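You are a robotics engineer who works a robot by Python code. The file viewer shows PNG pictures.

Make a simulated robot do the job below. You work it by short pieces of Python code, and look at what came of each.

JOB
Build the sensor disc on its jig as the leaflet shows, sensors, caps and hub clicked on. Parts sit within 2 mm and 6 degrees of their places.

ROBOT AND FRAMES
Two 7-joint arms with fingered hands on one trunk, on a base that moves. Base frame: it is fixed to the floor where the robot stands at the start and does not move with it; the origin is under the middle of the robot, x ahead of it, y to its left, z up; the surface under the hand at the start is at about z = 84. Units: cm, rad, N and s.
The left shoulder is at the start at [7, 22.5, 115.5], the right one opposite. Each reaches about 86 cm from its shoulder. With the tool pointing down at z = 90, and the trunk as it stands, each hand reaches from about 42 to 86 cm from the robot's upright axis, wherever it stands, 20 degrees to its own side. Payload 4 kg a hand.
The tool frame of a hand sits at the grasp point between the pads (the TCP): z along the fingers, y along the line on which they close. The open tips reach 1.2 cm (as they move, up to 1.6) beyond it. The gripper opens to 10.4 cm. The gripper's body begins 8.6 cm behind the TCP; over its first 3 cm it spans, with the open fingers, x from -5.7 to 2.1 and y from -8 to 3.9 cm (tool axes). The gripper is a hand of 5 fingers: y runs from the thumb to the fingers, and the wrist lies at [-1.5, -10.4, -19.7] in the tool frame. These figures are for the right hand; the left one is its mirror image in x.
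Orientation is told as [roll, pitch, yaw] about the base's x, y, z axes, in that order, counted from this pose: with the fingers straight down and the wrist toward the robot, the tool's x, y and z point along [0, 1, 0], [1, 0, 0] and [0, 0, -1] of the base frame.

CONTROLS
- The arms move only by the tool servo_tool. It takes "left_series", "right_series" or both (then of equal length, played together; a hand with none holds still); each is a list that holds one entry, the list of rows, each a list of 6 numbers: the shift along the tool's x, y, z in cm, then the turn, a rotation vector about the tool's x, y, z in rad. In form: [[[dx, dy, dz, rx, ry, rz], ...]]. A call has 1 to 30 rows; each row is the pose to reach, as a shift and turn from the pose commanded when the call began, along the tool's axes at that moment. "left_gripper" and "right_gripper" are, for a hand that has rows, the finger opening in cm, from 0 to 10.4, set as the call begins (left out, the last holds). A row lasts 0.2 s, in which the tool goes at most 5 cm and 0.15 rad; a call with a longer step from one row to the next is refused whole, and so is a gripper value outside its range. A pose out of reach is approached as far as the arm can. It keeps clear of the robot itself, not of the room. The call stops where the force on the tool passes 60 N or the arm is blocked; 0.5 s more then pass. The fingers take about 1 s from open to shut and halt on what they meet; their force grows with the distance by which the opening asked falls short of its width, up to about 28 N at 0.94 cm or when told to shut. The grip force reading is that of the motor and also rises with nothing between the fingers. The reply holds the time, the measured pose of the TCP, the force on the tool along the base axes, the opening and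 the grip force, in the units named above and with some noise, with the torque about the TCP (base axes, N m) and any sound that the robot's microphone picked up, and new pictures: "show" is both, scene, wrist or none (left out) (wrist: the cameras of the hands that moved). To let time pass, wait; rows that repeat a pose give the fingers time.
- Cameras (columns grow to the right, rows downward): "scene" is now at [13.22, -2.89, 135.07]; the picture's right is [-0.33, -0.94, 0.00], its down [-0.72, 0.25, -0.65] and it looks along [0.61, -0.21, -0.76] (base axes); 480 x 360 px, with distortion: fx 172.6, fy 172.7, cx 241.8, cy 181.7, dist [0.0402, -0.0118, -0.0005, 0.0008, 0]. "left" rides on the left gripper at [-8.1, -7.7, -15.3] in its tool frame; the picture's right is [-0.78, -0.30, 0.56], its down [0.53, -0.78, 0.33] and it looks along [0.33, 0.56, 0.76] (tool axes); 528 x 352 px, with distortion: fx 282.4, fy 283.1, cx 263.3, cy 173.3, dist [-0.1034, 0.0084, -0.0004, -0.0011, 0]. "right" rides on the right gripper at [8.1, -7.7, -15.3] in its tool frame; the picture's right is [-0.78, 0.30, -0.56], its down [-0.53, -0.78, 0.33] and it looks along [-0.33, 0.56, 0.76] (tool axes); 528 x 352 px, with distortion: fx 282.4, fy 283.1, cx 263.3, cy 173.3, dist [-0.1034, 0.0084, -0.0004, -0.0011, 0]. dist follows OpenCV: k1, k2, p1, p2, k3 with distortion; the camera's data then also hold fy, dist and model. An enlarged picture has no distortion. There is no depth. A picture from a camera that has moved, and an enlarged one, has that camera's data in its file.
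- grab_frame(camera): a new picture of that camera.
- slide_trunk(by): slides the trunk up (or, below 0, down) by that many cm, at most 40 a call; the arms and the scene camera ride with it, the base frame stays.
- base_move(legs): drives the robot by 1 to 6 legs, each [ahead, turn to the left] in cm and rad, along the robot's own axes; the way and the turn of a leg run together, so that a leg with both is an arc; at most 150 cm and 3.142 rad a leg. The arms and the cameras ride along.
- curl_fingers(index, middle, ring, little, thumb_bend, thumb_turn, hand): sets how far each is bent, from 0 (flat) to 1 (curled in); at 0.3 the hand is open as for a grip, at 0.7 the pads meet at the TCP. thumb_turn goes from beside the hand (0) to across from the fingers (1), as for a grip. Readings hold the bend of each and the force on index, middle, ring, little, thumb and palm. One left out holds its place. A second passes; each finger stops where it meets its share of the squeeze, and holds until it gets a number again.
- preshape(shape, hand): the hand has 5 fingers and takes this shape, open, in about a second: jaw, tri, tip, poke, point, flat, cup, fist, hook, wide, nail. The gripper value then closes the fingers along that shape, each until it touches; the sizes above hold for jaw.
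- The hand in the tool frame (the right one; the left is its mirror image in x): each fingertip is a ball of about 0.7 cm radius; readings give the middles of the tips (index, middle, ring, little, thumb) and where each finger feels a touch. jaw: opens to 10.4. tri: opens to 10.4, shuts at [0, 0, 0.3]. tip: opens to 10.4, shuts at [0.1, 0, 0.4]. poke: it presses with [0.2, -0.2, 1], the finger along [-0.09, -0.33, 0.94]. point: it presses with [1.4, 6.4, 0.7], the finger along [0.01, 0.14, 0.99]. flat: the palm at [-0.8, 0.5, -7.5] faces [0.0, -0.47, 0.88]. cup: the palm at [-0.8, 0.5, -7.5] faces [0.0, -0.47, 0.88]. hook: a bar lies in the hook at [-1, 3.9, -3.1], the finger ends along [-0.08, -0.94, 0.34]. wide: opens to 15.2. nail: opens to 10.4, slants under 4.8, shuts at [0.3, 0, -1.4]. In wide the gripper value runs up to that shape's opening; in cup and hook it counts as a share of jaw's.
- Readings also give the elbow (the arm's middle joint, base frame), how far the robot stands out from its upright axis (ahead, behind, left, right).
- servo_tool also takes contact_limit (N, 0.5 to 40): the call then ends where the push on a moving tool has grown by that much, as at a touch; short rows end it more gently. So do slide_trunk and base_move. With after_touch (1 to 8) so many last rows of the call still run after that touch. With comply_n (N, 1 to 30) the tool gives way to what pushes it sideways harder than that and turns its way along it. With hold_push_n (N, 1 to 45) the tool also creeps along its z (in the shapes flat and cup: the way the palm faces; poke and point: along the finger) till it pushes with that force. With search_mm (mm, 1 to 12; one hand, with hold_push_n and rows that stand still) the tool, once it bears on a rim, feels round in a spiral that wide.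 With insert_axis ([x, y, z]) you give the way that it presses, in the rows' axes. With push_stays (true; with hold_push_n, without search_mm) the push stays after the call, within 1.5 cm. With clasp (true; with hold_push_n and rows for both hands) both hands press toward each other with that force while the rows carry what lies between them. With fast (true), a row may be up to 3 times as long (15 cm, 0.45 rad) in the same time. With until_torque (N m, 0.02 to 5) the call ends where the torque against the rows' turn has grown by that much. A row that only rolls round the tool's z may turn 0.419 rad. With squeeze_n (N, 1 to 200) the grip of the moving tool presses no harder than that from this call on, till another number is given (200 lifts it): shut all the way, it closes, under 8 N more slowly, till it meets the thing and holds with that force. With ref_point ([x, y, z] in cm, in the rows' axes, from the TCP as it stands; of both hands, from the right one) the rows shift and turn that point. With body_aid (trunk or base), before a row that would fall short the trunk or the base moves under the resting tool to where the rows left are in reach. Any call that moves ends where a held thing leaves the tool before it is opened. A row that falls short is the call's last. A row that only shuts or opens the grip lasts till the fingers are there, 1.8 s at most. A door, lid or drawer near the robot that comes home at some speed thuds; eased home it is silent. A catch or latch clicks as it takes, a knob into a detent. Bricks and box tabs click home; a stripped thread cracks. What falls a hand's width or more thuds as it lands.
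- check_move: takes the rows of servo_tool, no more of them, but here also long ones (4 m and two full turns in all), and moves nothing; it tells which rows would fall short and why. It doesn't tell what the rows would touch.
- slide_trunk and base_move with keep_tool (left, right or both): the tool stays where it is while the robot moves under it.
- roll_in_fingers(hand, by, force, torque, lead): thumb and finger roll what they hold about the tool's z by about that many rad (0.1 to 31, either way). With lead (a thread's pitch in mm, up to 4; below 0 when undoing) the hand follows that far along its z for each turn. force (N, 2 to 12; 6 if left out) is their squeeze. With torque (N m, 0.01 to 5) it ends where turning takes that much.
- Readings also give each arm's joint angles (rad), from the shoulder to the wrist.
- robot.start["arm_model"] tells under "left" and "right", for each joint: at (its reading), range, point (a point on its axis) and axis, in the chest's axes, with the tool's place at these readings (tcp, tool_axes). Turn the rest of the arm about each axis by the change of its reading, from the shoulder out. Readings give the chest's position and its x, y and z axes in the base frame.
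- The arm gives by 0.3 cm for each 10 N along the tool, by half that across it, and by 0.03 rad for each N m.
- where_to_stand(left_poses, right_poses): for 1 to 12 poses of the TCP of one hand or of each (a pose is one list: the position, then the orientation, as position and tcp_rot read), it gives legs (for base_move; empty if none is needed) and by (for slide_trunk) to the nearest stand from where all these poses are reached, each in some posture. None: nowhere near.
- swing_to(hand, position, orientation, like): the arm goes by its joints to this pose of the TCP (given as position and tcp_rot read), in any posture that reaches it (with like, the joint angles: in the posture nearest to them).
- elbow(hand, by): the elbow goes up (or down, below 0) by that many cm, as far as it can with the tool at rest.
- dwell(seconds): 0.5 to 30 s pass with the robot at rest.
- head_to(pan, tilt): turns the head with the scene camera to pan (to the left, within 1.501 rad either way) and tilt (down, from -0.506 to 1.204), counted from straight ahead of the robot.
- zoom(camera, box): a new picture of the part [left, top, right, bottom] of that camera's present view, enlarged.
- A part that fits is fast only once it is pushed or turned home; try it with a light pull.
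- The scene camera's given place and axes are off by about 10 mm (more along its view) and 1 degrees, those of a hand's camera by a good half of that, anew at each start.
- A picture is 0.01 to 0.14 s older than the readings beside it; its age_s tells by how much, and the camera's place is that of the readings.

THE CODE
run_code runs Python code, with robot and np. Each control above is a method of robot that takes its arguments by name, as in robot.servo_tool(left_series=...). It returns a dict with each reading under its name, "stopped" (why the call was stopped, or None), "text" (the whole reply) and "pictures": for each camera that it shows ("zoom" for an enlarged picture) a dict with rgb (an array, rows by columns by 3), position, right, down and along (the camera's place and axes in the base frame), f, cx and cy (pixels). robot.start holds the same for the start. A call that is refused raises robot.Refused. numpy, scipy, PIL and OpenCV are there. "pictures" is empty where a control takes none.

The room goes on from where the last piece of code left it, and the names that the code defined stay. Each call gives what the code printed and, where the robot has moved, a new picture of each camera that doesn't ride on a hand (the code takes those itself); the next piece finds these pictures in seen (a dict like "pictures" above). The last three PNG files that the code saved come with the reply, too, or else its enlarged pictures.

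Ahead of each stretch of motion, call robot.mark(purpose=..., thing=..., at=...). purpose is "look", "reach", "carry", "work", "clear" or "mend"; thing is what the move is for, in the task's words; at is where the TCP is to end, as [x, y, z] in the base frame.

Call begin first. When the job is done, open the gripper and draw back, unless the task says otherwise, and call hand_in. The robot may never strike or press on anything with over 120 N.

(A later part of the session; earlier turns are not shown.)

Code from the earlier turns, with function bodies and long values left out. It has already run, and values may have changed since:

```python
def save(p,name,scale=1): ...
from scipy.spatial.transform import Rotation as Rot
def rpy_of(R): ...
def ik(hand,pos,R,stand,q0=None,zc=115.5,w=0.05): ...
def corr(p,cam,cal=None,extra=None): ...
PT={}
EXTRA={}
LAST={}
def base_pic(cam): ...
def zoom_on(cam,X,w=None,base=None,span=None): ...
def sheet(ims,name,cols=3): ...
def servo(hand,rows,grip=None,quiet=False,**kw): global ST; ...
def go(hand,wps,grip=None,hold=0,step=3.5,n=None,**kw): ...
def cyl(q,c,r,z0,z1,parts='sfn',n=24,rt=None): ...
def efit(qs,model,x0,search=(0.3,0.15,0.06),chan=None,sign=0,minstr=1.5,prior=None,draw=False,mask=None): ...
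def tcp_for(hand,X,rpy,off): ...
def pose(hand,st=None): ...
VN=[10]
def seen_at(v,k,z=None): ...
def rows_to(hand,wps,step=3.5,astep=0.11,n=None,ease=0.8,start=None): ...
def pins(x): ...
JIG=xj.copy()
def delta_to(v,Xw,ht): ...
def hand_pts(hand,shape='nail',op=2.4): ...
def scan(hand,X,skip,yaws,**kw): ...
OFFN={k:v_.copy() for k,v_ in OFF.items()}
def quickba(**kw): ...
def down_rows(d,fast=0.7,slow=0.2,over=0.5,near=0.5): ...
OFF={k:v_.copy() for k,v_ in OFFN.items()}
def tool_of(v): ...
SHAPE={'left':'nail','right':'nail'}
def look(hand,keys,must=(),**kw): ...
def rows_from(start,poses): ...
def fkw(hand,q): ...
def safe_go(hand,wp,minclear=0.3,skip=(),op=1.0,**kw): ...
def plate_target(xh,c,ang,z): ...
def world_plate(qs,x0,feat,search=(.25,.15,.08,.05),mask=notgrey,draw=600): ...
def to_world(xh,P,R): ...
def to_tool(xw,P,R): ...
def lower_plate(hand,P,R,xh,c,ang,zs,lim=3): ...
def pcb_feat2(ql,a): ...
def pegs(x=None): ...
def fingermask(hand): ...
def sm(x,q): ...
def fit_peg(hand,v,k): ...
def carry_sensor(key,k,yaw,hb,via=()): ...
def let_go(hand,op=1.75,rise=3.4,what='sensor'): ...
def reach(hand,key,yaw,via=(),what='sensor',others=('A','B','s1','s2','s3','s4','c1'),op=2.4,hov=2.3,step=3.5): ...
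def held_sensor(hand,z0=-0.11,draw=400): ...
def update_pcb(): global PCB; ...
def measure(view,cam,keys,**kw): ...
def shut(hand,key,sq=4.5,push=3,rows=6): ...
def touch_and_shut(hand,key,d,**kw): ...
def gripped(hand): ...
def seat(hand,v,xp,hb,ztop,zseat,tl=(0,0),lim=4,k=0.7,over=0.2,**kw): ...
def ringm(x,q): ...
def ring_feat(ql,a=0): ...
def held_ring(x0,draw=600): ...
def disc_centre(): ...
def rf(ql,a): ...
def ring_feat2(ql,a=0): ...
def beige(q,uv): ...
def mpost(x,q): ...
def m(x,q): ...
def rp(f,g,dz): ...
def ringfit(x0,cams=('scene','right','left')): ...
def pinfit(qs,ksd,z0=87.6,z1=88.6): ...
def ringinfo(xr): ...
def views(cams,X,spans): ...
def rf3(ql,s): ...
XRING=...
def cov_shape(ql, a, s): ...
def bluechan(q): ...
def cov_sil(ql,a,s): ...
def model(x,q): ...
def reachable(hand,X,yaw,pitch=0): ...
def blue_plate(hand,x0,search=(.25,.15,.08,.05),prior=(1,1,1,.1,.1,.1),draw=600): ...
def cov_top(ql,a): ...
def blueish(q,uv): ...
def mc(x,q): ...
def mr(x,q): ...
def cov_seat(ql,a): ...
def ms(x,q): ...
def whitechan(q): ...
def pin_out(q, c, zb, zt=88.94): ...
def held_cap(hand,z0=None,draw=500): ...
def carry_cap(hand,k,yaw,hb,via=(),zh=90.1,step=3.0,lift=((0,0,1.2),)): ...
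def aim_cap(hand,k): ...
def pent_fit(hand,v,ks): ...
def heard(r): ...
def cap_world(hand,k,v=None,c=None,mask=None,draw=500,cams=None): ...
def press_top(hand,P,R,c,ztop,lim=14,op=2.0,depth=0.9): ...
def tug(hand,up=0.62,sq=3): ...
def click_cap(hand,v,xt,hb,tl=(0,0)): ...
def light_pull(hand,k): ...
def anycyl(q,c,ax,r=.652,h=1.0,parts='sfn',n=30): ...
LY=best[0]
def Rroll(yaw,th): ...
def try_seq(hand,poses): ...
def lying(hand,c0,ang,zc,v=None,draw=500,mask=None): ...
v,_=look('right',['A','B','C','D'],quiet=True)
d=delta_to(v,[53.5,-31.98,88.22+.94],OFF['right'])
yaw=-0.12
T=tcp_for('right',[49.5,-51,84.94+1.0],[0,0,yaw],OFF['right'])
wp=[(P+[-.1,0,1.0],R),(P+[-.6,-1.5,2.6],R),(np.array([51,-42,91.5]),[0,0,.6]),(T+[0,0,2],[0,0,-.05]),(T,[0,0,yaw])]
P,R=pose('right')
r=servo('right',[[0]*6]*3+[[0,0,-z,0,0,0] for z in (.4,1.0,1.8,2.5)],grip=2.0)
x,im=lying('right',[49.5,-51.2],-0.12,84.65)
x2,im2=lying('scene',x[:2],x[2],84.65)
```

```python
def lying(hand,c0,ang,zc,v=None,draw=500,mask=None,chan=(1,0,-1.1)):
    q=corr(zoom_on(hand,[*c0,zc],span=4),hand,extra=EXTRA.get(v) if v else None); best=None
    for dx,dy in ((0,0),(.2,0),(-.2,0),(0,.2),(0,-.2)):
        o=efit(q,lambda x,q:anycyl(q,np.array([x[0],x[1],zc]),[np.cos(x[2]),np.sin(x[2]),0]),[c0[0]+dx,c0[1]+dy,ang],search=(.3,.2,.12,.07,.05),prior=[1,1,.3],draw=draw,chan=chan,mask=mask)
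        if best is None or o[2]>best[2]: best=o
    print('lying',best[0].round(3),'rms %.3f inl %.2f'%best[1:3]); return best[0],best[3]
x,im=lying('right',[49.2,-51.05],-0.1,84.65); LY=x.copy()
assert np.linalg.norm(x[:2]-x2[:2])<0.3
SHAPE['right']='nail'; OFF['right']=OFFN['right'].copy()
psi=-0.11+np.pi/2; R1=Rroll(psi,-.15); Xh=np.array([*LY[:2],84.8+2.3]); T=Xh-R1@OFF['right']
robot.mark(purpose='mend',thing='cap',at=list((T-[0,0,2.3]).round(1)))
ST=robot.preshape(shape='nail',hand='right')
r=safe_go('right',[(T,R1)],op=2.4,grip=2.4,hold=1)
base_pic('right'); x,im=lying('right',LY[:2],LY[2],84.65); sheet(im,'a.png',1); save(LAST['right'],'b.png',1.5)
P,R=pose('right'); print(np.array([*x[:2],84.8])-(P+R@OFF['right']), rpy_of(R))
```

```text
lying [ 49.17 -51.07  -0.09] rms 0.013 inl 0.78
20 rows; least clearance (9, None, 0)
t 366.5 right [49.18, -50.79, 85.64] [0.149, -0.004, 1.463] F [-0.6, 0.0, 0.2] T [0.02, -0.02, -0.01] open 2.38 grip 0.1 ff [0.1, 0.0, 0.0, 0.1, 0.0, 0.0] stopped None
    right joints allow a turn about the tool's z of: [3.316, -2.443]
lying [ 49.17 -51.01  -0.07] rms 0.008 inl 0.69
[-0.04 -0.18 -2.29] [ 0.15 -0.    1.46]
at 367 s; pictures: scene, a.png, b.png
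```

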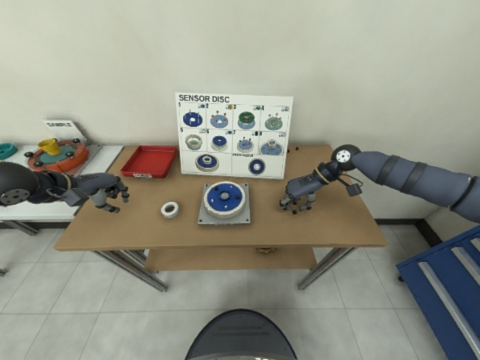

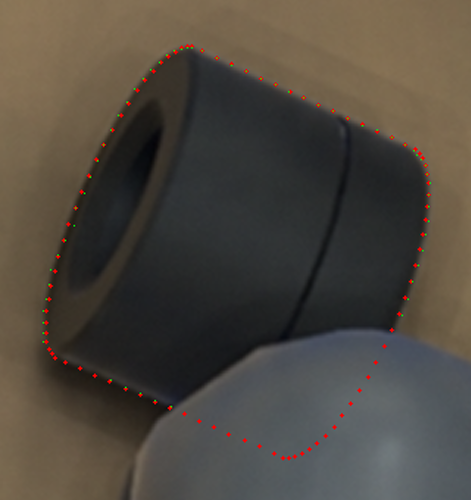

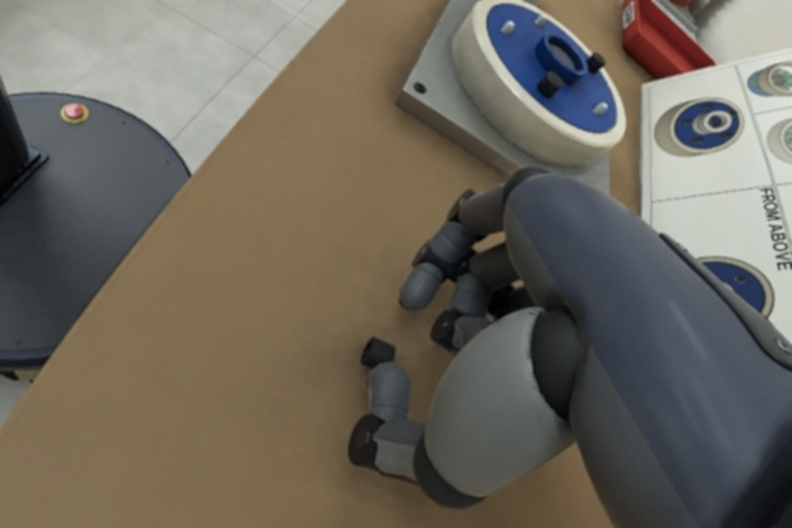

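```python
Rg=R@Rot.from_rotvec([0,0,-0.03]).as_matrix()
print(rpy_of(Rg))
X0=P+R@OFF['right']; Xg=np.array([x[0]+.05,x[1],0])
poses=[(Xg+[0,0,z]-Rg@OFF['right'],Rg) for z in (86.5,85.9,85.4,85.2,85.0,84.8,84.6,84.4)]
r=servo('right',rows_from((P,R),poses),contact_limit=2)
base_pic('right'); x,im=lying('right',x[:2],x[2],84.65); sheet(im,'a.png',1)
P,R=pose('right'); X0=P+R@OFF['right']; print('pinch centre',X0); e=R.T@(np.array([x[0]+.05,x[1],X0[2]])-X0); print(e)
assert X0[2]<85.1 and np.abs(e).max()<0.35
r=servo('right',[[e[0],e[1],e[2],0,0,0]]*6,grip=0,squeeze_n=4.5,hold_push_n=2.5); print(r['right_fingertips'])
base_pic('right'); save(zoom_on('right',X0,span=5),'b.png',1.5)
```

```text
[ 0.15 -0.01  1.49]
t 368.6 right [49.27, -51.0, 83.46] [0.149, -0.01, 1.485] F [-0.4, 0.6, 1.5] T [-0.02, 0.0, 0.01] open 2.38 grip 0.0 ff [0.0, 0.0, 0.0, 0.0, 0.6, 0.0] stopped stopped in row 8 (right hand): the force on the tool changed by as much as was asked; the commanded pose now lies on the row's line, as far along as the tool got
    right_touch: [-, -, -, -, [-0.19, -2.27, -0.66]] | right joints allow a turn about the tool's z of: [3.491, -2.269] | stopped in row 8 (right hand): the force on the tool changed by as much as was asked; the commanded pose now lies on the row's line, as far along as the tool got
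lying [ 49.11 -51.03  -0.05] rms 0.008 inl 0.90
pinch centre [ 49.23 -51.12  84.87]
[0.07 0.09 0.01]
t 370.4 right [49.17, -50.92, 83.25] [0.148, -0.012, 1.485] F [-0.4, -1.6, 3.4] T [-0.02, -0.01, -0.01] open 0.75 grip 5.2 ff [5.5, 0.0, 0.1, 0.0, 5.6, 0.0] stopped None
    left_mean force: [-0.03, 0.11, 0.08] | right_mean force: [-0.16, -0.29, 0.92] | right_touch: [[0.22, 0.58, -1.35], -, -, -, [0.19, -0.71, -1.3]] | right joints allow a turn about the tool's z of: [3.491, -2.269]
[[0.35, 0.83, -1.4], [-0.78, -0.33, -5.3], [-2.48, -0.68, -6.09], [-3.58, -0.76, -6.69], [0.24, -1.3, -1.5]]
at 370 s; pictures: scene, a.png, b.png
```

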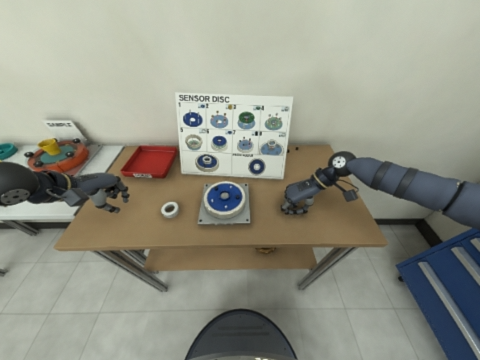

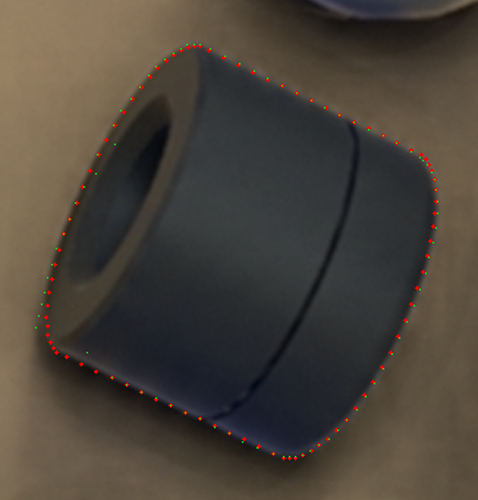

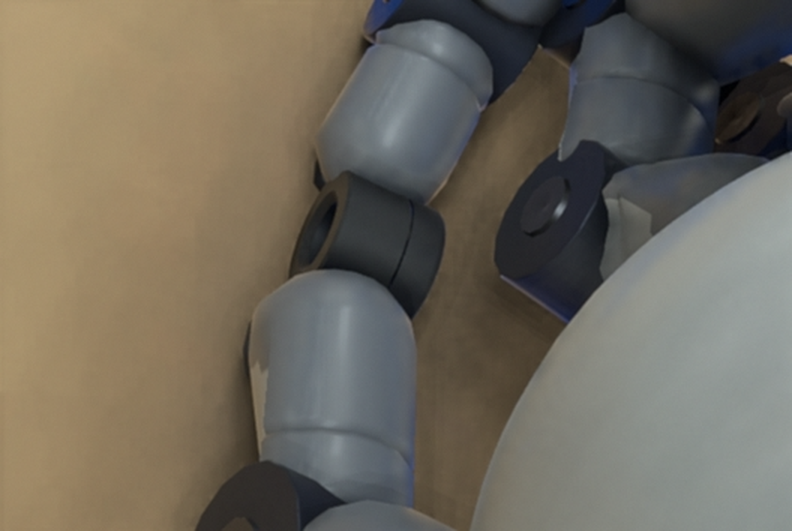

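```python
nT=np.array([.9945,-.105])
def sd_table(W):
    Q=np.stack([-((W[:,:2]-[39.5,-34.1])@nT),W[:,2]-84,80-W[:,2]],1); return np.linalg.norm(np.maximum(Q,0),axis=1)+np.minimum(Q.max(1),0)
Pp,rr=hand_pts('right','nail',1.3); P,R=pose('right'); psi=1.485
for th,z,xx in ((.3,86.6,49),(.6,86.8,48.7),(.85,86.8,48.3),(1.0,86.5,48),(1.15,86.2,48),(1.15,85.2,48),(1.25,85.2,48)):
    Rr_=Rroll(psi,th); W=np.array([xx,-51,z])+(Pp-OFF['right'])@Rr_.T; c=sd_table(W)-rr
    print(th,z,'fingers %.2f body %.2f camera %.2f'%(c[:105].min(),c[105:112].min(),c[112:].min()),'cam at',W[112].round(1),'wrist',W[111].round(1))
print(len(Pp))
```

```text
0.3 86.6 fingers 1.88 body 9.10 camera 10.70 cam at [ 36.8 -57.6  97.5] wrist [ 44.4 -61.  104.5]
0.6 86.8 fingers 2.09 body 8.47 camera 7.50 cam at [ 33.8 -57.4  93.8] wrist [ 39.  -60.5 102.8]
0.85 86.8 fingers 2.06 body 7.14 camera 4.97 cam at [ 32.1 -57.3  90. ] wrist [ 34.9 -60.2 100.2]
1.0 86.5 fingers 1.74 body 5.80 camera 3.65 cam at [ 31.5 -57.3  87.4] wrist [ 32.8 -60.1  97.8]
1.15 86.2 fingers 1.42 body 4.30 camera 2.69 cam at [ 31.6 -57.3  84.7] wrist [ 31.3 -59.9  95.3]
1.15 85.2 fingers 0.42 body 3.30 camera 2.65 cam at [ 31.6 -57.3  83.7] wrist [ 31.3 -59.9  94.3]
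1.25 85.2 fingers 0.41 body 2.43 camera 2.42 cam at [ 31.8 -57.3  82.1] wrist [ 30.4 -59.9  92.6]
126
at 370 s; pictures: none, as the robot has not moved
```

```python
P,R=pose('right'); X0=P+R@OFF['right']
key=[(-.15,X0+[0,0,.9]),(.15,np.array([49.0,-51,86.4])),(.6,np.array([48.7,-51,86.8])),(1.0,np.array([48.2,-51,86.6])),(1.15,np.array([48.1,-51,86.2]))]
wp=[(X-Rroll(psi,th)@OFF['right'],Rroll(psi,th)) for th,X in key]
rows=rows_to('right',wp); print(len(rows)); print(robot.check_move(right_series=[rows.round(5).tolist()])['text'])
q=np.array(ST['right_joint angles']); print(q,ST['right_elbow']); stand=(5.0,-26.95,-.109)
Rb=Rot.from_euler('z',stand[2]).as_matrix(); Tb=np.array([stand[0],stand[1],ST['chest position'][2]])
for p,R_ in wp:
    q,e,m=ik('right',p,R_,stand,q0=q,zc=Tb[2]); T,_,pts=fkw('right',q); print(q.round(2),round(e,2),'margin',m.min().round(2),'elbow',pts[3].round(1))
```

```text
17
every row is in reach
right fingertips at the last pose, as now bent (base frame): [[48.2, -50.1, 86.0], [45.0, -51.0, 88.6], [45.0, -51.4, 90.5], [44.9, -51.4, 91.7], [48.0, -52.3, 86.0]]
[ 1.26  0.94 -1.56  1.64  2.03 -1.08 -1.07] [26.7, -77.64, 109.52]
[ 1.07  0.92 -1.26  1.65  1.89 -1.23 -0.98] 0.0 margin 0.78 elbow [ 25.8 -77.1 106.3]
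[ 0.87  1.02 -1.04  1.89  1.64 -1.07 -0.98] 0.0 margin 0.63 elbow [ 21.5 -78.7 104.8]
[ 0.6   1.17 -0.92  2.15  1.24 -0.68 -0.98] 0.0 margin 0.36 elbow [ 15.3 -80.6 104.9]
[ 0.28  1.23 -0.83  2.25  0.46 -0.31 -0.64] 0.0 margin 0.27 elbow [ 10.9 -81.  104.4]
[ 0.21  1.22 -0.86  2.23 -0.26 -0.23 -0.09] 0.0 margin 0.28 elbow [ 10.  -80.8 104. ]
at 370 s; pictures: scene
```

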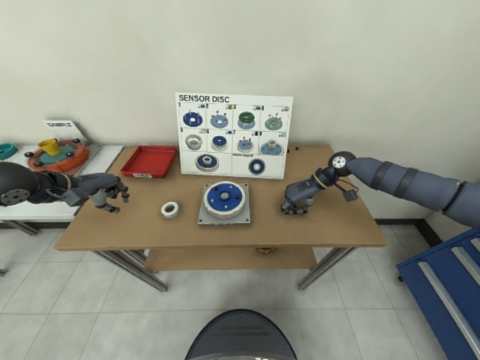

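```python
key=[(-.15,X0+[0,0,.9]),(.15,np.array([49.0,-51,86.4])),(.6,np.array([48.7,-51,86.8])),(1.05,np.array([48.2,-51,86.3]))]
wp=[(X-Rroll(psi,th)@OFF['right'],Rroll(psi,th)) for th,X in key]
robot.mark(purpose='mend',thing='cap',at=list((wp[-1][0]-[0,0,1.1]).round(1)))
r=go('right',wp,hold=1)
base_pic('right'); P,R=pose('right'); Xp=P+R@OFF['right']; print(Xp)
q=corr(zoom_on('right',Xp,span=4),'right')
a0=R@np.array([-np.cos(.15),0,-np.sin(.15)]); print('expected axis',a0)
def mm(x,q): return anycyl(q,Xp+R@[x[0],x[1],x[2]],a0+[x[3],x[4],0])
x,rms,inl,im=efit(q,mm,[0,0,.1,0,0],search=(.25,.15,.08,.05),prior=[.3,.3,.05,.2,.2],chan=(1,0,-1.1),draw=500); print(x.round(3),rms,inl); sheet(im,'a.png',1)
save(LAST['right'],'b.png',1.5); base_pic('scene'); save(zoom_on('scene',Xp),'c.png',2)
```

```text
t 373.9 right [49.63, -51.16, 85.53] [-1.048, 0.004, 1.489] F [0.4, 0.6, 0.4] T [0.01, -0.03, -0.01] open 0.7 grip 4.2 ff [4.2, 0.0, 0.0, 0.0, 4.3, 0.0] stopped None
    right_touch: [[0.33, 0.34, -1.37], -, -, -, [0.28, -0.84, -1.47]] | right joints allow a turn about the tool's z of: [1.571, -3.316]
[ 48.24 -51.01  86.1 ]
expected axis [ 0.36 -0.03  0.93]
[ 0.08 -0.16  0.09  0.13  0.08] 0.009921149959772035 0.36666666666666664
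at 374 s; pictures: scene, a.png, b.png, c.png
```

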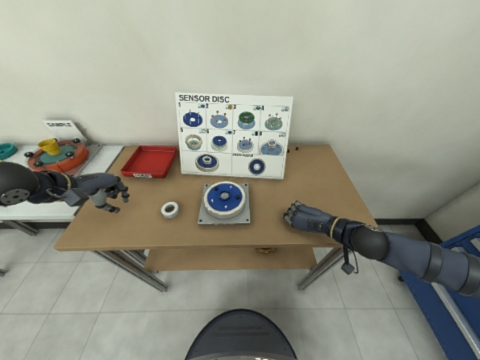

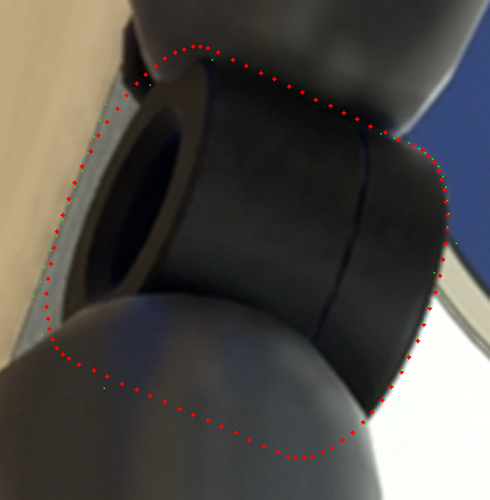

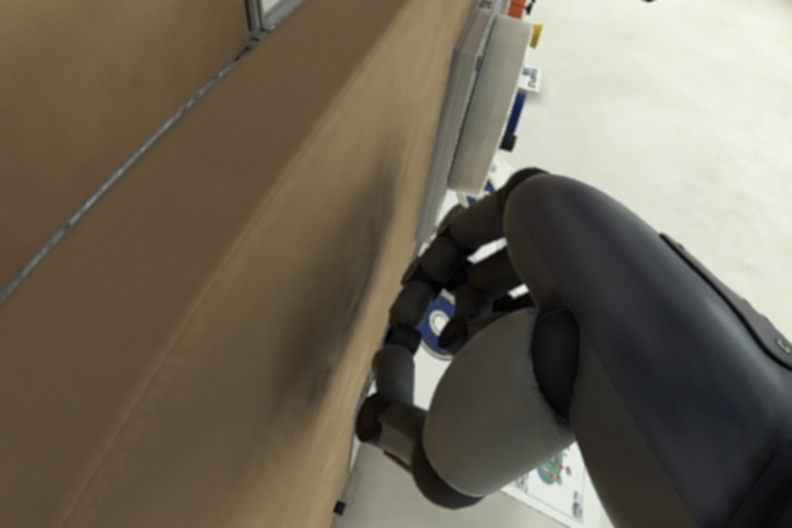

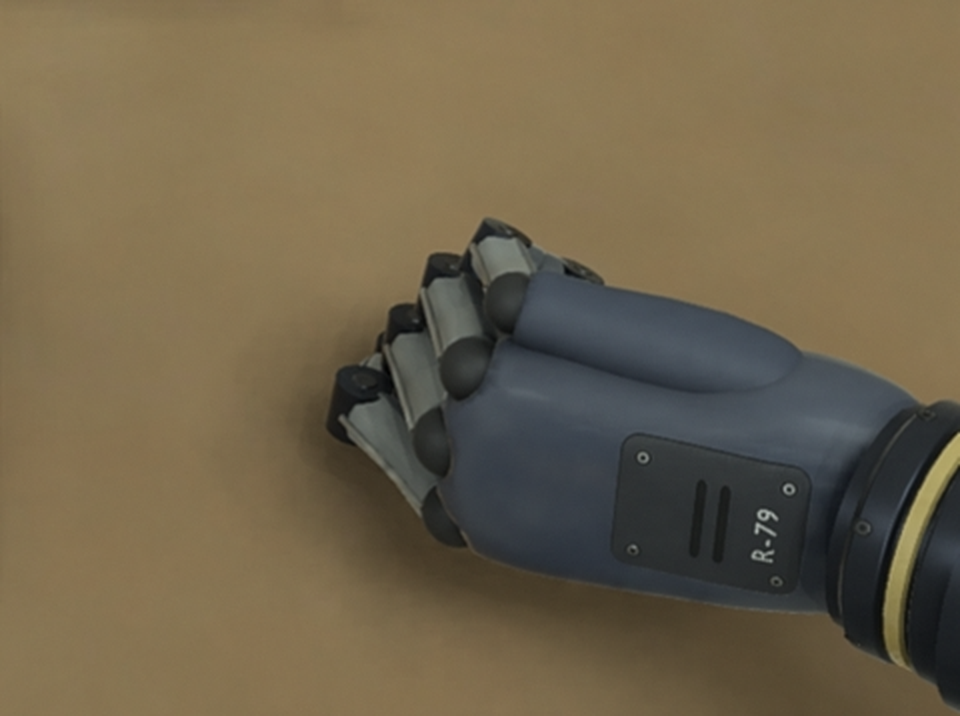

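```python
poses=[(P-[0,0,z],R) for z in (.35,.6,.8,1.0,1.15,1.3,1.45,1.6)]
r=servo('right',rows_from((P,R),poses),contact_limit=1.8)
base_pic('right'); P,R=pose('right'); Xp=P+R@OFF['right']; print(Xp); save(zoom_on('right',Xp,span=5),'a.png',1.5)
assert Xp[2]<85.45
r=servo('right',[[0]*6]*3,grip=2.2); print(heard(r))
base_pic('right'); save(zoom_on('right',Xp,span=5),'b.png',1.5)
```

```text
t 376.1 right [49.74, -51.07, 84.44] [-1.045, 0.002, 1.488] F [0.1, 0.2, 1.0] T [-0.02, -0.01, 0.02] open 0.68 grip 4.8 ff [4.9, 0.0, 0.1, 0.0, 4.6, 0.0] stopped stopped in row 8 (right hand): the force on the tool changed by as much as was asked; the commanded pose now lies on the row's line, as far along as the tool got
    right_touch: [[0.41, 0.49, -1.25], -, -, -, [0.31, -0.78, -1.54]] | right joints allow a turn about the tool's z of: [1.571, -3.316] | stopped in row 8 (right hand): the force on the tool changed by as much as was asked; the commanded pose now lies on the row's line, as far along as the tool got
[ 48.21 -50.91  84.8 ]
t 377.7 right [49.52, -51.1, 84.42] [-1.045, 0.002, 1.488] F [0.5, -0.4, -0.2] T [-0.05, 0.01, 0.01] open 2.38 grip 0.1 ff [0.0, 0.0, 0.0, 0.0, 0.0, 0.0] stopped None
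    left_mean force: [-0.2, -0.06, -0.02] | right_mean force: [-0.12, 0.01, 0.31] | right joints allow a turn about the tool's z of: [1.571, -3.316]
[]
at 378 s; pictures: scene, a.png, b.png
```

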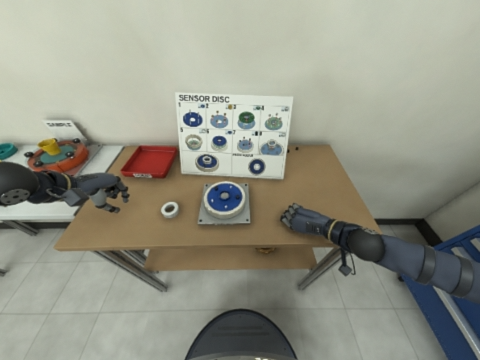

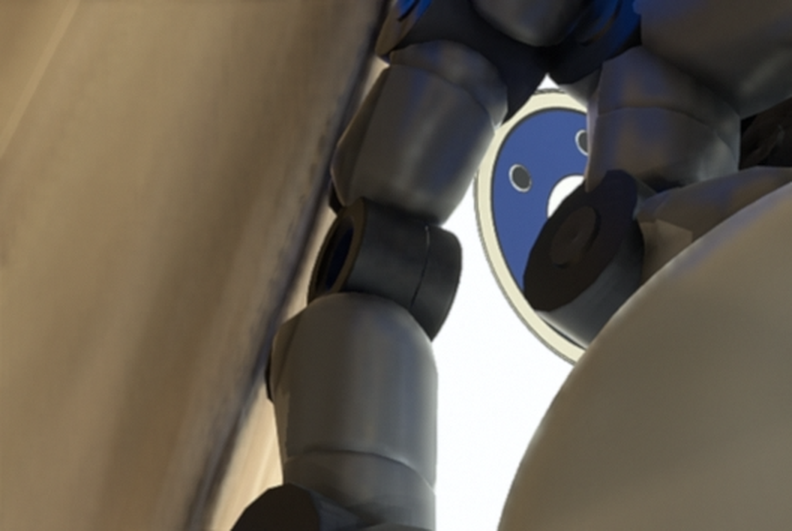

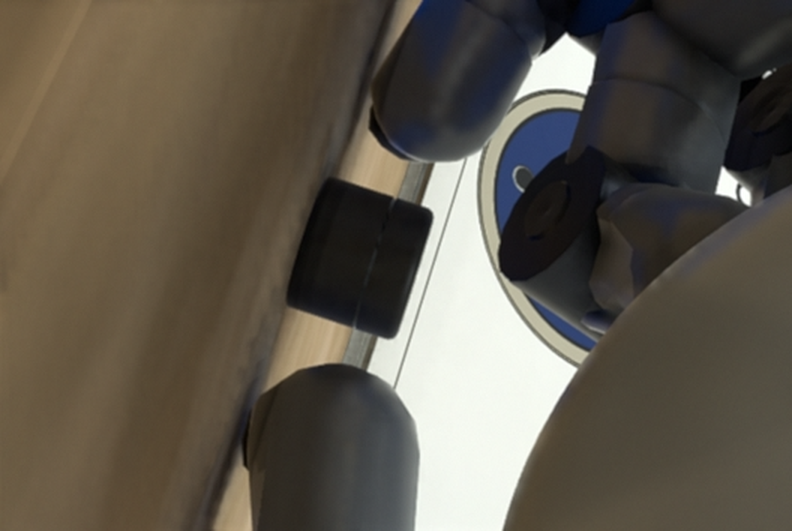

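```python
P,R=pose('right'); Xp=P+R@OFF['right']; psi2=1.42
key=[(1.05,psi,Xp+[0,0,.9]),(.9,psi,Xp+[0,0,1.9]),(.45,psi,np.array([48.25,-51,87.0])),(0,psi2,np.array([48.25,-51,86.6]))]
wp=[(X-Rroll(ps,th)@OFF['right'],Rroll(ps,th)) for th,ps,X in key]
rows=rows_to('right',wp); t=robot.check_move(right_series=[rows.round(5).tolist()])['text']; print(t); assert t.startswith('every')
robot.mark(purpose='mend',thing='cap',at=[48.4,-51.0,83.4])
r=go('right',wp,hold=1,grip=2.4)
PT['c6']=np.array([48.25,-51.0,85.02])
v,ims=look('right',['C','B'],must=['c6']); quickba(); print(PT['c6'],seen_at(v,'c6')); sheet(ims[:1],'a.png',1); save(LAST['right'],'b.png',1.5)
d=delta_to(v,[*seen_at(v,'c6')[:2],84.75],OFF['right']); print(d)
```

```text
every row is in reach
right fingertips at the last pose, as now bent (base frame): [[48.6, -49.1, 86.5], [49.4, -51.6, 89.8], [51.0, -52.1, 90.7], [52.0, -52.4, 91.3], [48.1, -53.0, 86.6]]
t 380.8 right [48.71, -51.08, 85.19] [0.0, -0.004, 1.419] F [1.0, 0.0, 0.5] T [-0.02, 0.0, 0.02] open 2.5 grip 0.0 ff [0.0, 0.1, 0.0, 0.0, 0.0, 0.0] stopped None
    right joints allow a turn about the tool's z of: [3.142, -2.618]
R107 c6 [ 47.93 -51.14   0.64] d [-0.32 -0.14] rms 0.005 inl 0.92
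R107 C [ 47.53 -34.41   0.48] d [-0.04 -0.01] rms 0.013 inl 0.83
[ 47.96 -51.14  85.02] [ 47.93 -51.14  85.02]
[ 0.4  -0.13  1.91]
at 381 s; pictures: scene, a.png, b.png
```

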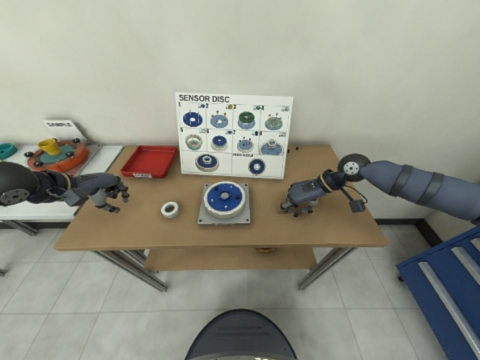

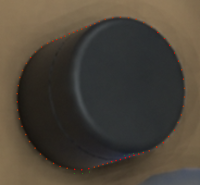

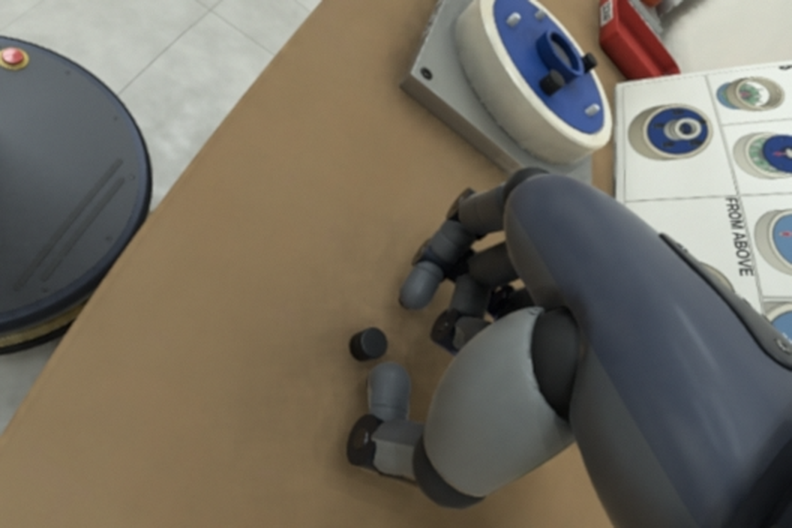

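```python
base_pic('scene'); VN[0]+=1; ws='S%d'%VN[0]; measure(ws,'scene',['A','B','C','D'],quiet=True); quickba()
pp=pent_fit('scene',ws,[1,3,4])
for k in (0,2): x,im=cap_world('scene',k,v=ws,c=pp[k])
qS=corr(zoom_on('scene',[56,-27.7,87.5],span=16),'scene',extra=EXTRA[ws]); x,rms,inl,im=efit([qS],mr,XRING[:2],search=(.2,.12,.08,.05),draw=600,mask=beige); print('ring',x.round(3),inl); save(qS,'c.png',2)
JIG[:2]=pp.mean(0); JIG[2]=np.arctan2(*(pp[0]-pp.mean(0))[::-1]); print(JIG)
scan('right',[*pins(JIG)[3],88.97],['P4','ring'],np.arange(1.2,1.9,.1),op=2.0)
r=touch_and_shut('right','c6',d,sq=5,push=3)
base_pic('right'); hb,tl,im=held_cap('right'); assert gripped('right')
P,R=pose('right')
r=carry_cap('right',3,1.55,hb,via=[(P+[.3,2,4.5],R),(np.array([50,-39,91.0]),[0,0,1.5])],zh=90.35)
v,xp,hb,tl=aim_cap('right',3); pp=pent_fit('right',v,[4]); print(pp[3],xp,pins(JIG)[3])
```

```text
1 [-0.01 -0.05] 0.82
3 [ 0.01 -0.04] 0.84
4 [ 0.04 -0.03] 0.95
jig [ 56.09 -27.73   0.67] res 0.013
cap on P1 d [ 0.01 -0.01] bottom z 88.251 tilt [ 0.04 -0.23] rms 0.012 inl 0.60
cap on P3 d [ 0.91 -0.08] bottom z 87.045 tilt [-0.    0.02] rms 0.011 inl 0.78
ring [ 56.06 -27.7 ] 0.6434782608695652
[ 56.09 -27.73   0.67   4.51  85.72  88.3    0.3 ]
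1.2:0.9 P5  1.3:1.0 collar  1.4:1.1 collar  1.5:1.1 collar  1.6:1.1 collar  1.7:1.0 P3  1.8:0.6 P3
TCP [ 48.14 -51.16  83.43] off-centre [-0.07 -0.12] touch [[0.62, 1.54, -0.64], None, None, None, None] True
t 384.5 right [48.27, -51.16, 83.24] [-0.002, -0.004, 1.419] F [-0.6, 0.0, 4.0] T [0.05, -0.01, 0.04] open 0.83 grip 4.7 ff [8.1, 0.0, 0.1, 0.0, 5.5, 0.1] stopped None
    left_mean force: [0.11, -0.06, -0.08] | right_mean force: [0.04, -0.01, 1.87] | right_touch: [[0.27, 0.85, -0.98], -, -, -, [0.22, -0.79, -1.44]] | right joints allow a turn about the tool's z of: [3.142, -2.618]
held cap [-0.164, 0.238, 1.72, -0.033, 0.022, 0.645] rms 0.004 inl 0.42
13 rows; least clearance (1.65, 'P4', 13)
t 387.8 right [51.82, -27.77, 89.27] [0.002, 0.005, 1.552] F [1.2, 0.4, 0.0] T [0.03, -0.03, -0.02] open 0.79 grip 4.9 ff [4.8, 0.0, 0.0, 0.0, 4.7, 0.0] stopped None
    right_touch: [[0.2, 0.55, -1.16], -, -, -, [0.2, -0.82, -1.39]] | right joints allow a turn about the tool's z of: [3.142, -2.618]
held cap [-0.187, 0.204, 1.72, 0.012, 0.01, 0.638] rms 0.007 inl 0.41
pin [ 51.57 -27.88] d [-0.01  0.03] rms 0.012 inl 0.76
cap bottom [ 51.68 -27.86  90.05] True
4 [0.06 0.1 ] 0.42
jig [ 56.09 -27.73   0.67] res 0.0
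[ 51.59 -27.91] [ 51.57 -27.88] [ 51.59 -27.91]
at 388 s; pictures: scene, c.png, a.png, b.png
```

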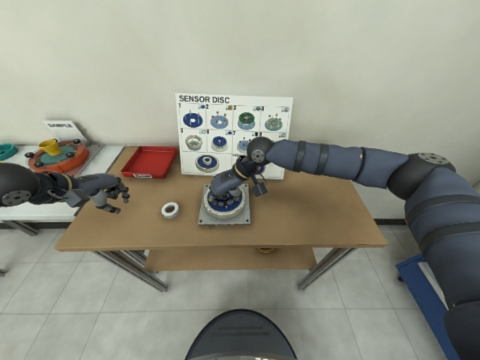

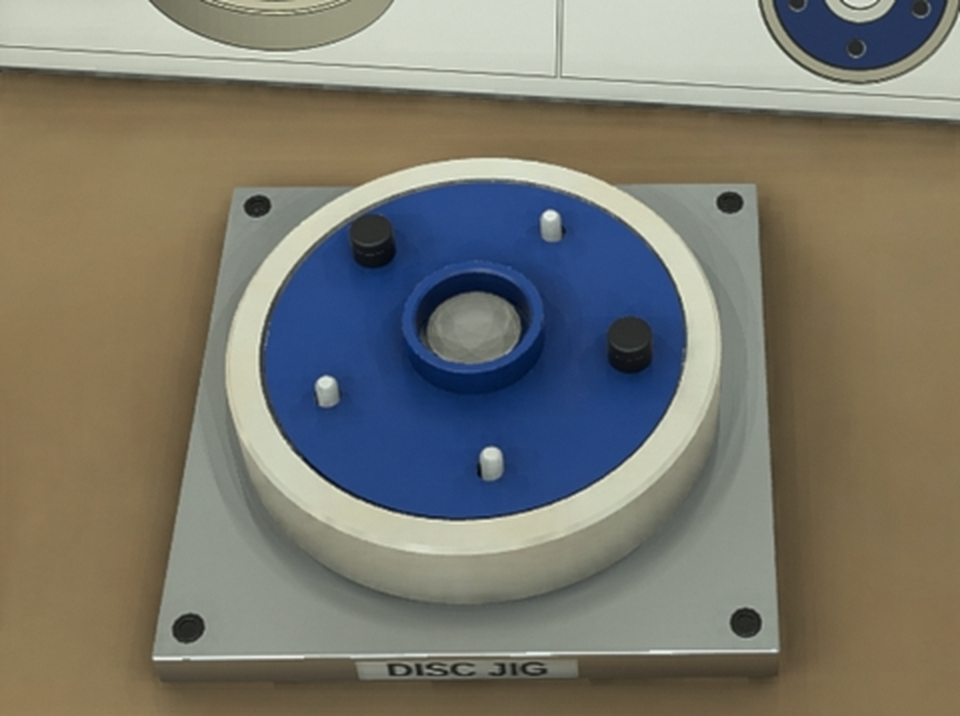

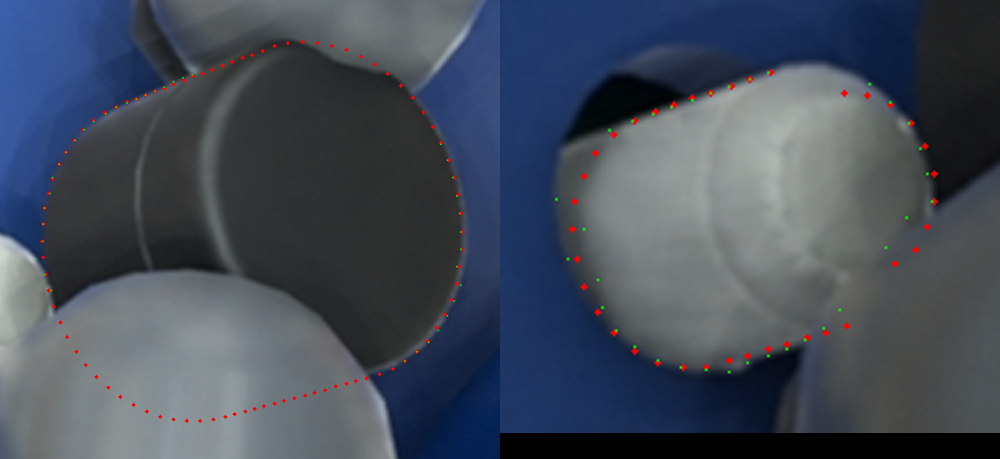

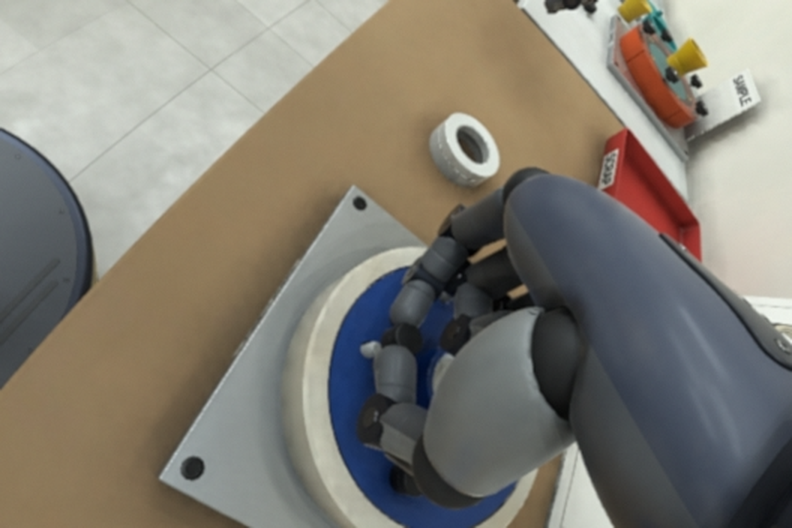

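```python
r=seat('right',v,np.array([51.575,-27.89]),hb,88.96,88.42,tl=(0,0),lim=3,over=0.08); print(heard(r))
v,_=look('right',['A','B','C','D'],quiet=True); quickba(); hb2,tl2,im2=held_cap('right'); P,R=tool_of(v); Xb=P+R@hb2; print(Xb); x,im=cap_world('right',3,v=v,c=np.array([51.575,-27.89])); sheet(im+im2,'a.png',2)
```

```text
t 390.2 right [51.78, -27.75, 87.63] [0.004, -0.003, 1.555] F [-0.5, 0.5, -0.1] T [-0.03, 0.01, 0.01] open 0.73 grip 3.4 ff [2.2, 0.0, 0.0, 0.0, 2.7, 0.0] stopped stopped in row 9 (right hand): the force on the tool changed by as much as was asked; the commanded pose now lies on the row's line, as far along as the tool got
    right_touch: [[0.15, 0.41, -1.0], -, -, -, [0.22, -0.76, -1.19]] | right joints allow a turn about the tool's z of: [3.142, -2.618] | stopped in row 9 (right hand): the force on the tool changed by as much as was asked; the commanded pose now lies on the row's line, as far along as the tool got
bottom at [ 51.57 -27.9   88.4 ] over the seat by -0.02 (reading -0.07)
[]
held cap [-0.153, 0.26, 1.72, 0.004, 0.0, 0.659] rms 0.006 inl 0.33
[ 51.56 -27.84  88.44]
cap on P4 d [-0.19 -0.13] bottom z 88.701 tilt [-0.01  0.03] rms 0.012 inl 0.62
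at 390 s; pictures: scene, a.png
```

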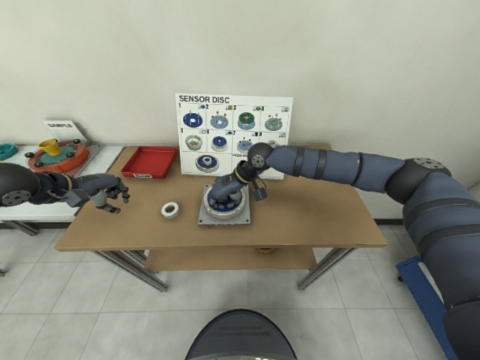

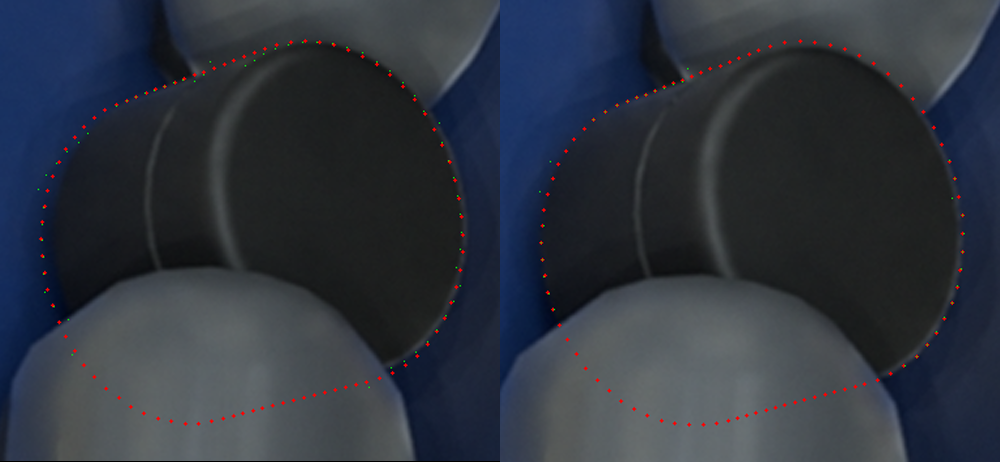

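```python
robot.mark(purpose='work',thing='cap',at=[51.8,-27.8,88.6])
r=press_top('right',P,R,[51.57,-27.87],89.46,lim=16,op=1.9,depth=1.0)
base_pic('right'); save(zoom_on('right',[51.57,-27.87,89.0],span=6),'a.png',1.5); print(r['right_fingertips'],pose('right')[0])
```

```text
shut to 0.0 [0.38, 0.3, -1.48] [0.19, -0.76, -1.49]
t 396.1 right [51.73, -27.77, 88.65] [0.0, -0.01, 1.552] F [-1.1, -0.4, 13.1] T [0.0, 0.07, -0.01] open 0.0 grip 8.5 ff [0.1, 0.0, 0.1, 0.1, 0.0, 0.1] stopped None
    right joints allow a turn about the tool's z of: [3.142, -2.618] | heard: snap
['heard: snap']
[[0.42, 0.3, -1.52], [-0.87, -0.14, -5.96], [-2.44, -0.43, -6.52], [-3.69, -0.48, -7.01], [0.26, -0.77, -1.61]] [ 51.75 -27.73  88.65]
at 396 s; pictures: scene, a.png
```

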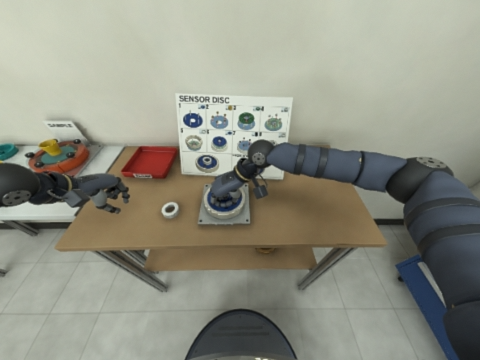

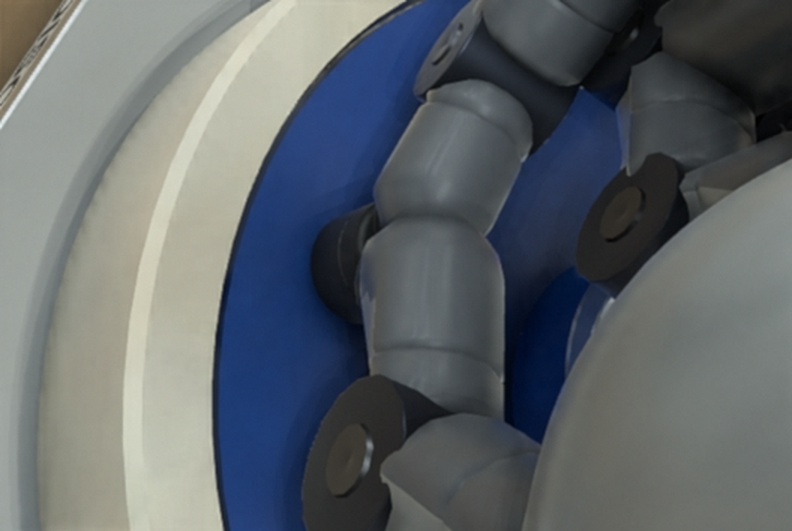

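```python
robot.mark(purpose='mend',thing='disc',at=[51.8,-27.1,87.9])
r=servo('right',[[0,0,-z,0,0,0] for z in (.35,.65,.8)],quiet=True)
r=servo('right',[[0]*6]*2,grip=2.3)
v,_=look('right',['A','B','C','D'],quiet=True); quickba(); P,R=tool_of(v); print(P)
q=corr(zoom_on('right',[*pins(JIG)[3],88.9],span=3.6),'right',extra=EXTRA[v])
xc,rms,inl,im=efit(q,lambda x,q:cyl(q,x,.652,88.21,89.21,'sfn',n=30),pins(JIG)[3],search=(.25,.15,.08,.05),chan=(0,.3,1),draw=400); print(xc,inl); sheet(im,'a.png',1)
d=delta_to(v,[*xc,88.22+.75+.13],OFF['right']); print(d)
assert np.abs(d[:2]).max()<.35
r=servo('right',[[d[0],d[1],d[2]*f,0,0,0] for f in (.3,.6,.85,1)],contact_limit=2)
r=servo('right',[[0]*6]*3,grip=0,squeeze_n=4.5); print(r['right_mean force'])
```

```text
t 398.2 right [51.88, -27.77, 88.71] [0.003, -0.004, 1.554] F [1.1, 0.3, -0.6] T [-0.03, -0.02, -0.01] open 2.27 grip 0.1 ff [0.1, 0.0, 0.1, 0.0, 0.0, 0.0] stopped None
    left_mean force: [0.13, 0.04, -0.13] | right_mean force: [-0.07, 0.08, 0.19] | right joints allow a turn about the tool's z of: [3.142, -2.618]
[ 51.84 -27.77  88.69]
[ 51.6  -27.86] 0.8666666666666667
[-0.02 -0.04  1.06]
t 399.3 right [51.84, -27.93, 87.66] [0.003, -0.004, 1.554] F [-0.2, 0.7, 0.7] T [-0.02, -0.03, 0.0] open 2.27 grip 0.1 ff [0.3, 0.0, 0.0, 0.0, 0.0, 0.1] stopped None
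    right joints allow a turn about the tool's z of: [3.142, -2.618]
t 401.1 right [51.83, -27.94, 87.65] [0.003, -0.004, 1.552] F [0.2, 0.1, -0.8] T [-0.03, -0.01, 0.0] open 0.84 grip 5.2 ff [4.4, 0.1, 0.1, 0.0, 4.4, 0.1] stopped None
    left_mean force: [0.02, -0.04, 0.17] | right_mean force: [-0.03, 0.2, 0.25] | right_touch: [[0.18, 0.49, -1.18], -, -, -, [0.28, -0.7, -1.47]] | right joints allow a turn about the tool's z of: [3.142, -2.618]
[-0.03, 0.2, 0.25]
at 401 s; pictures: scene, a.png
```

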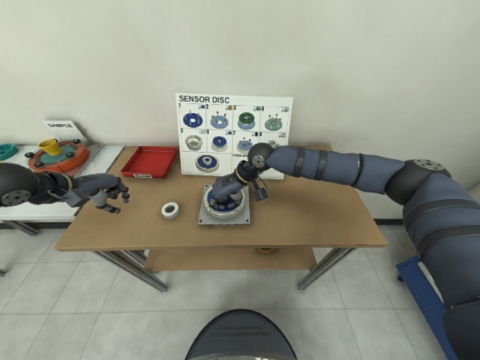

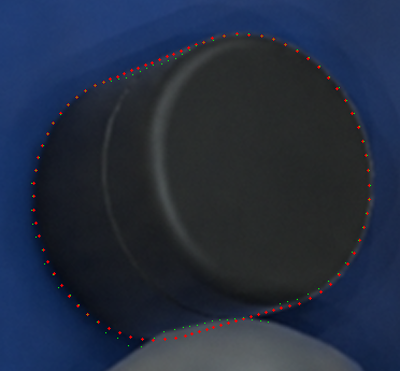

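```python
P,R=pose('right'); Xc=P+R@OFF['right']
def arc(f,dz):
    D=Rot.from_euler('z',-.15*f).as_matrix(); return Xc+np.array([-.08,.70,0])*f+[0,0,dz]-D@R@OFF['right'],D@R
r=servo('right',rows_from((P,R),[arc(.2,.03),arc(.45,.06),arc(.7,.1),arc(.9,.14),arc(1,.2),arc(1,.2),arc(1,.2)]),contact_limit=6); print(r.get('right_mean force'),heard(r))
base_pic('scene'); VN[0]+=1; ws='S%d'%VN[0]; measure(ws,'scene',['C','D'],quiet=True); v,_=look('right',['A','B','C','D'],quiet=True); quickba()
q=corr(zoom_on('right',[51.55,-27.3,88.9],span=3.6),'right',extra=EXTRA[v])
xc,rms,inl,im=efit(q,lambda x,q:cyl(q,x,.652,88.21,89.21,'sfn',n=30),[51.55,-27.3],search=(.35,.25,.15,.08,.05),chan=(0,.3,1),draw=400); print(xc,inl); sheet(im,'a.png',1)
save(zoom_on('scene',[56,-27.7,88],span=16),'b.png',2); save(LAST['right'],'c.png',1.5)
```

```text
t 402.9 right [51.73, -27.15, 87.74] [0.005, -0.006, 1.401] F [1.4, -0.4, -2.3] T [0.05, -0.01, -0.02] open 0.83 grip 4.5 ff [3.9, 0.0, 0.1, 0.0, 4.1, 0.1] stopped None
    left_mean force: [0.2, 0.51, -0.14] | right_mean force: [-0.23, -1.02, -1.73] | right_touch: [[0.25, 0.51, -1.06], -, -, -, [0.14, -0.71, -1.46]] | right joints allow a turn about the tool's z of: [2.967, -2.793]
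[-0.23, -1.02, -1.73] []
[ 51.55 -27.22] 0.6
at 403 s; pictures: scene, a.png, b.png, c.png
```

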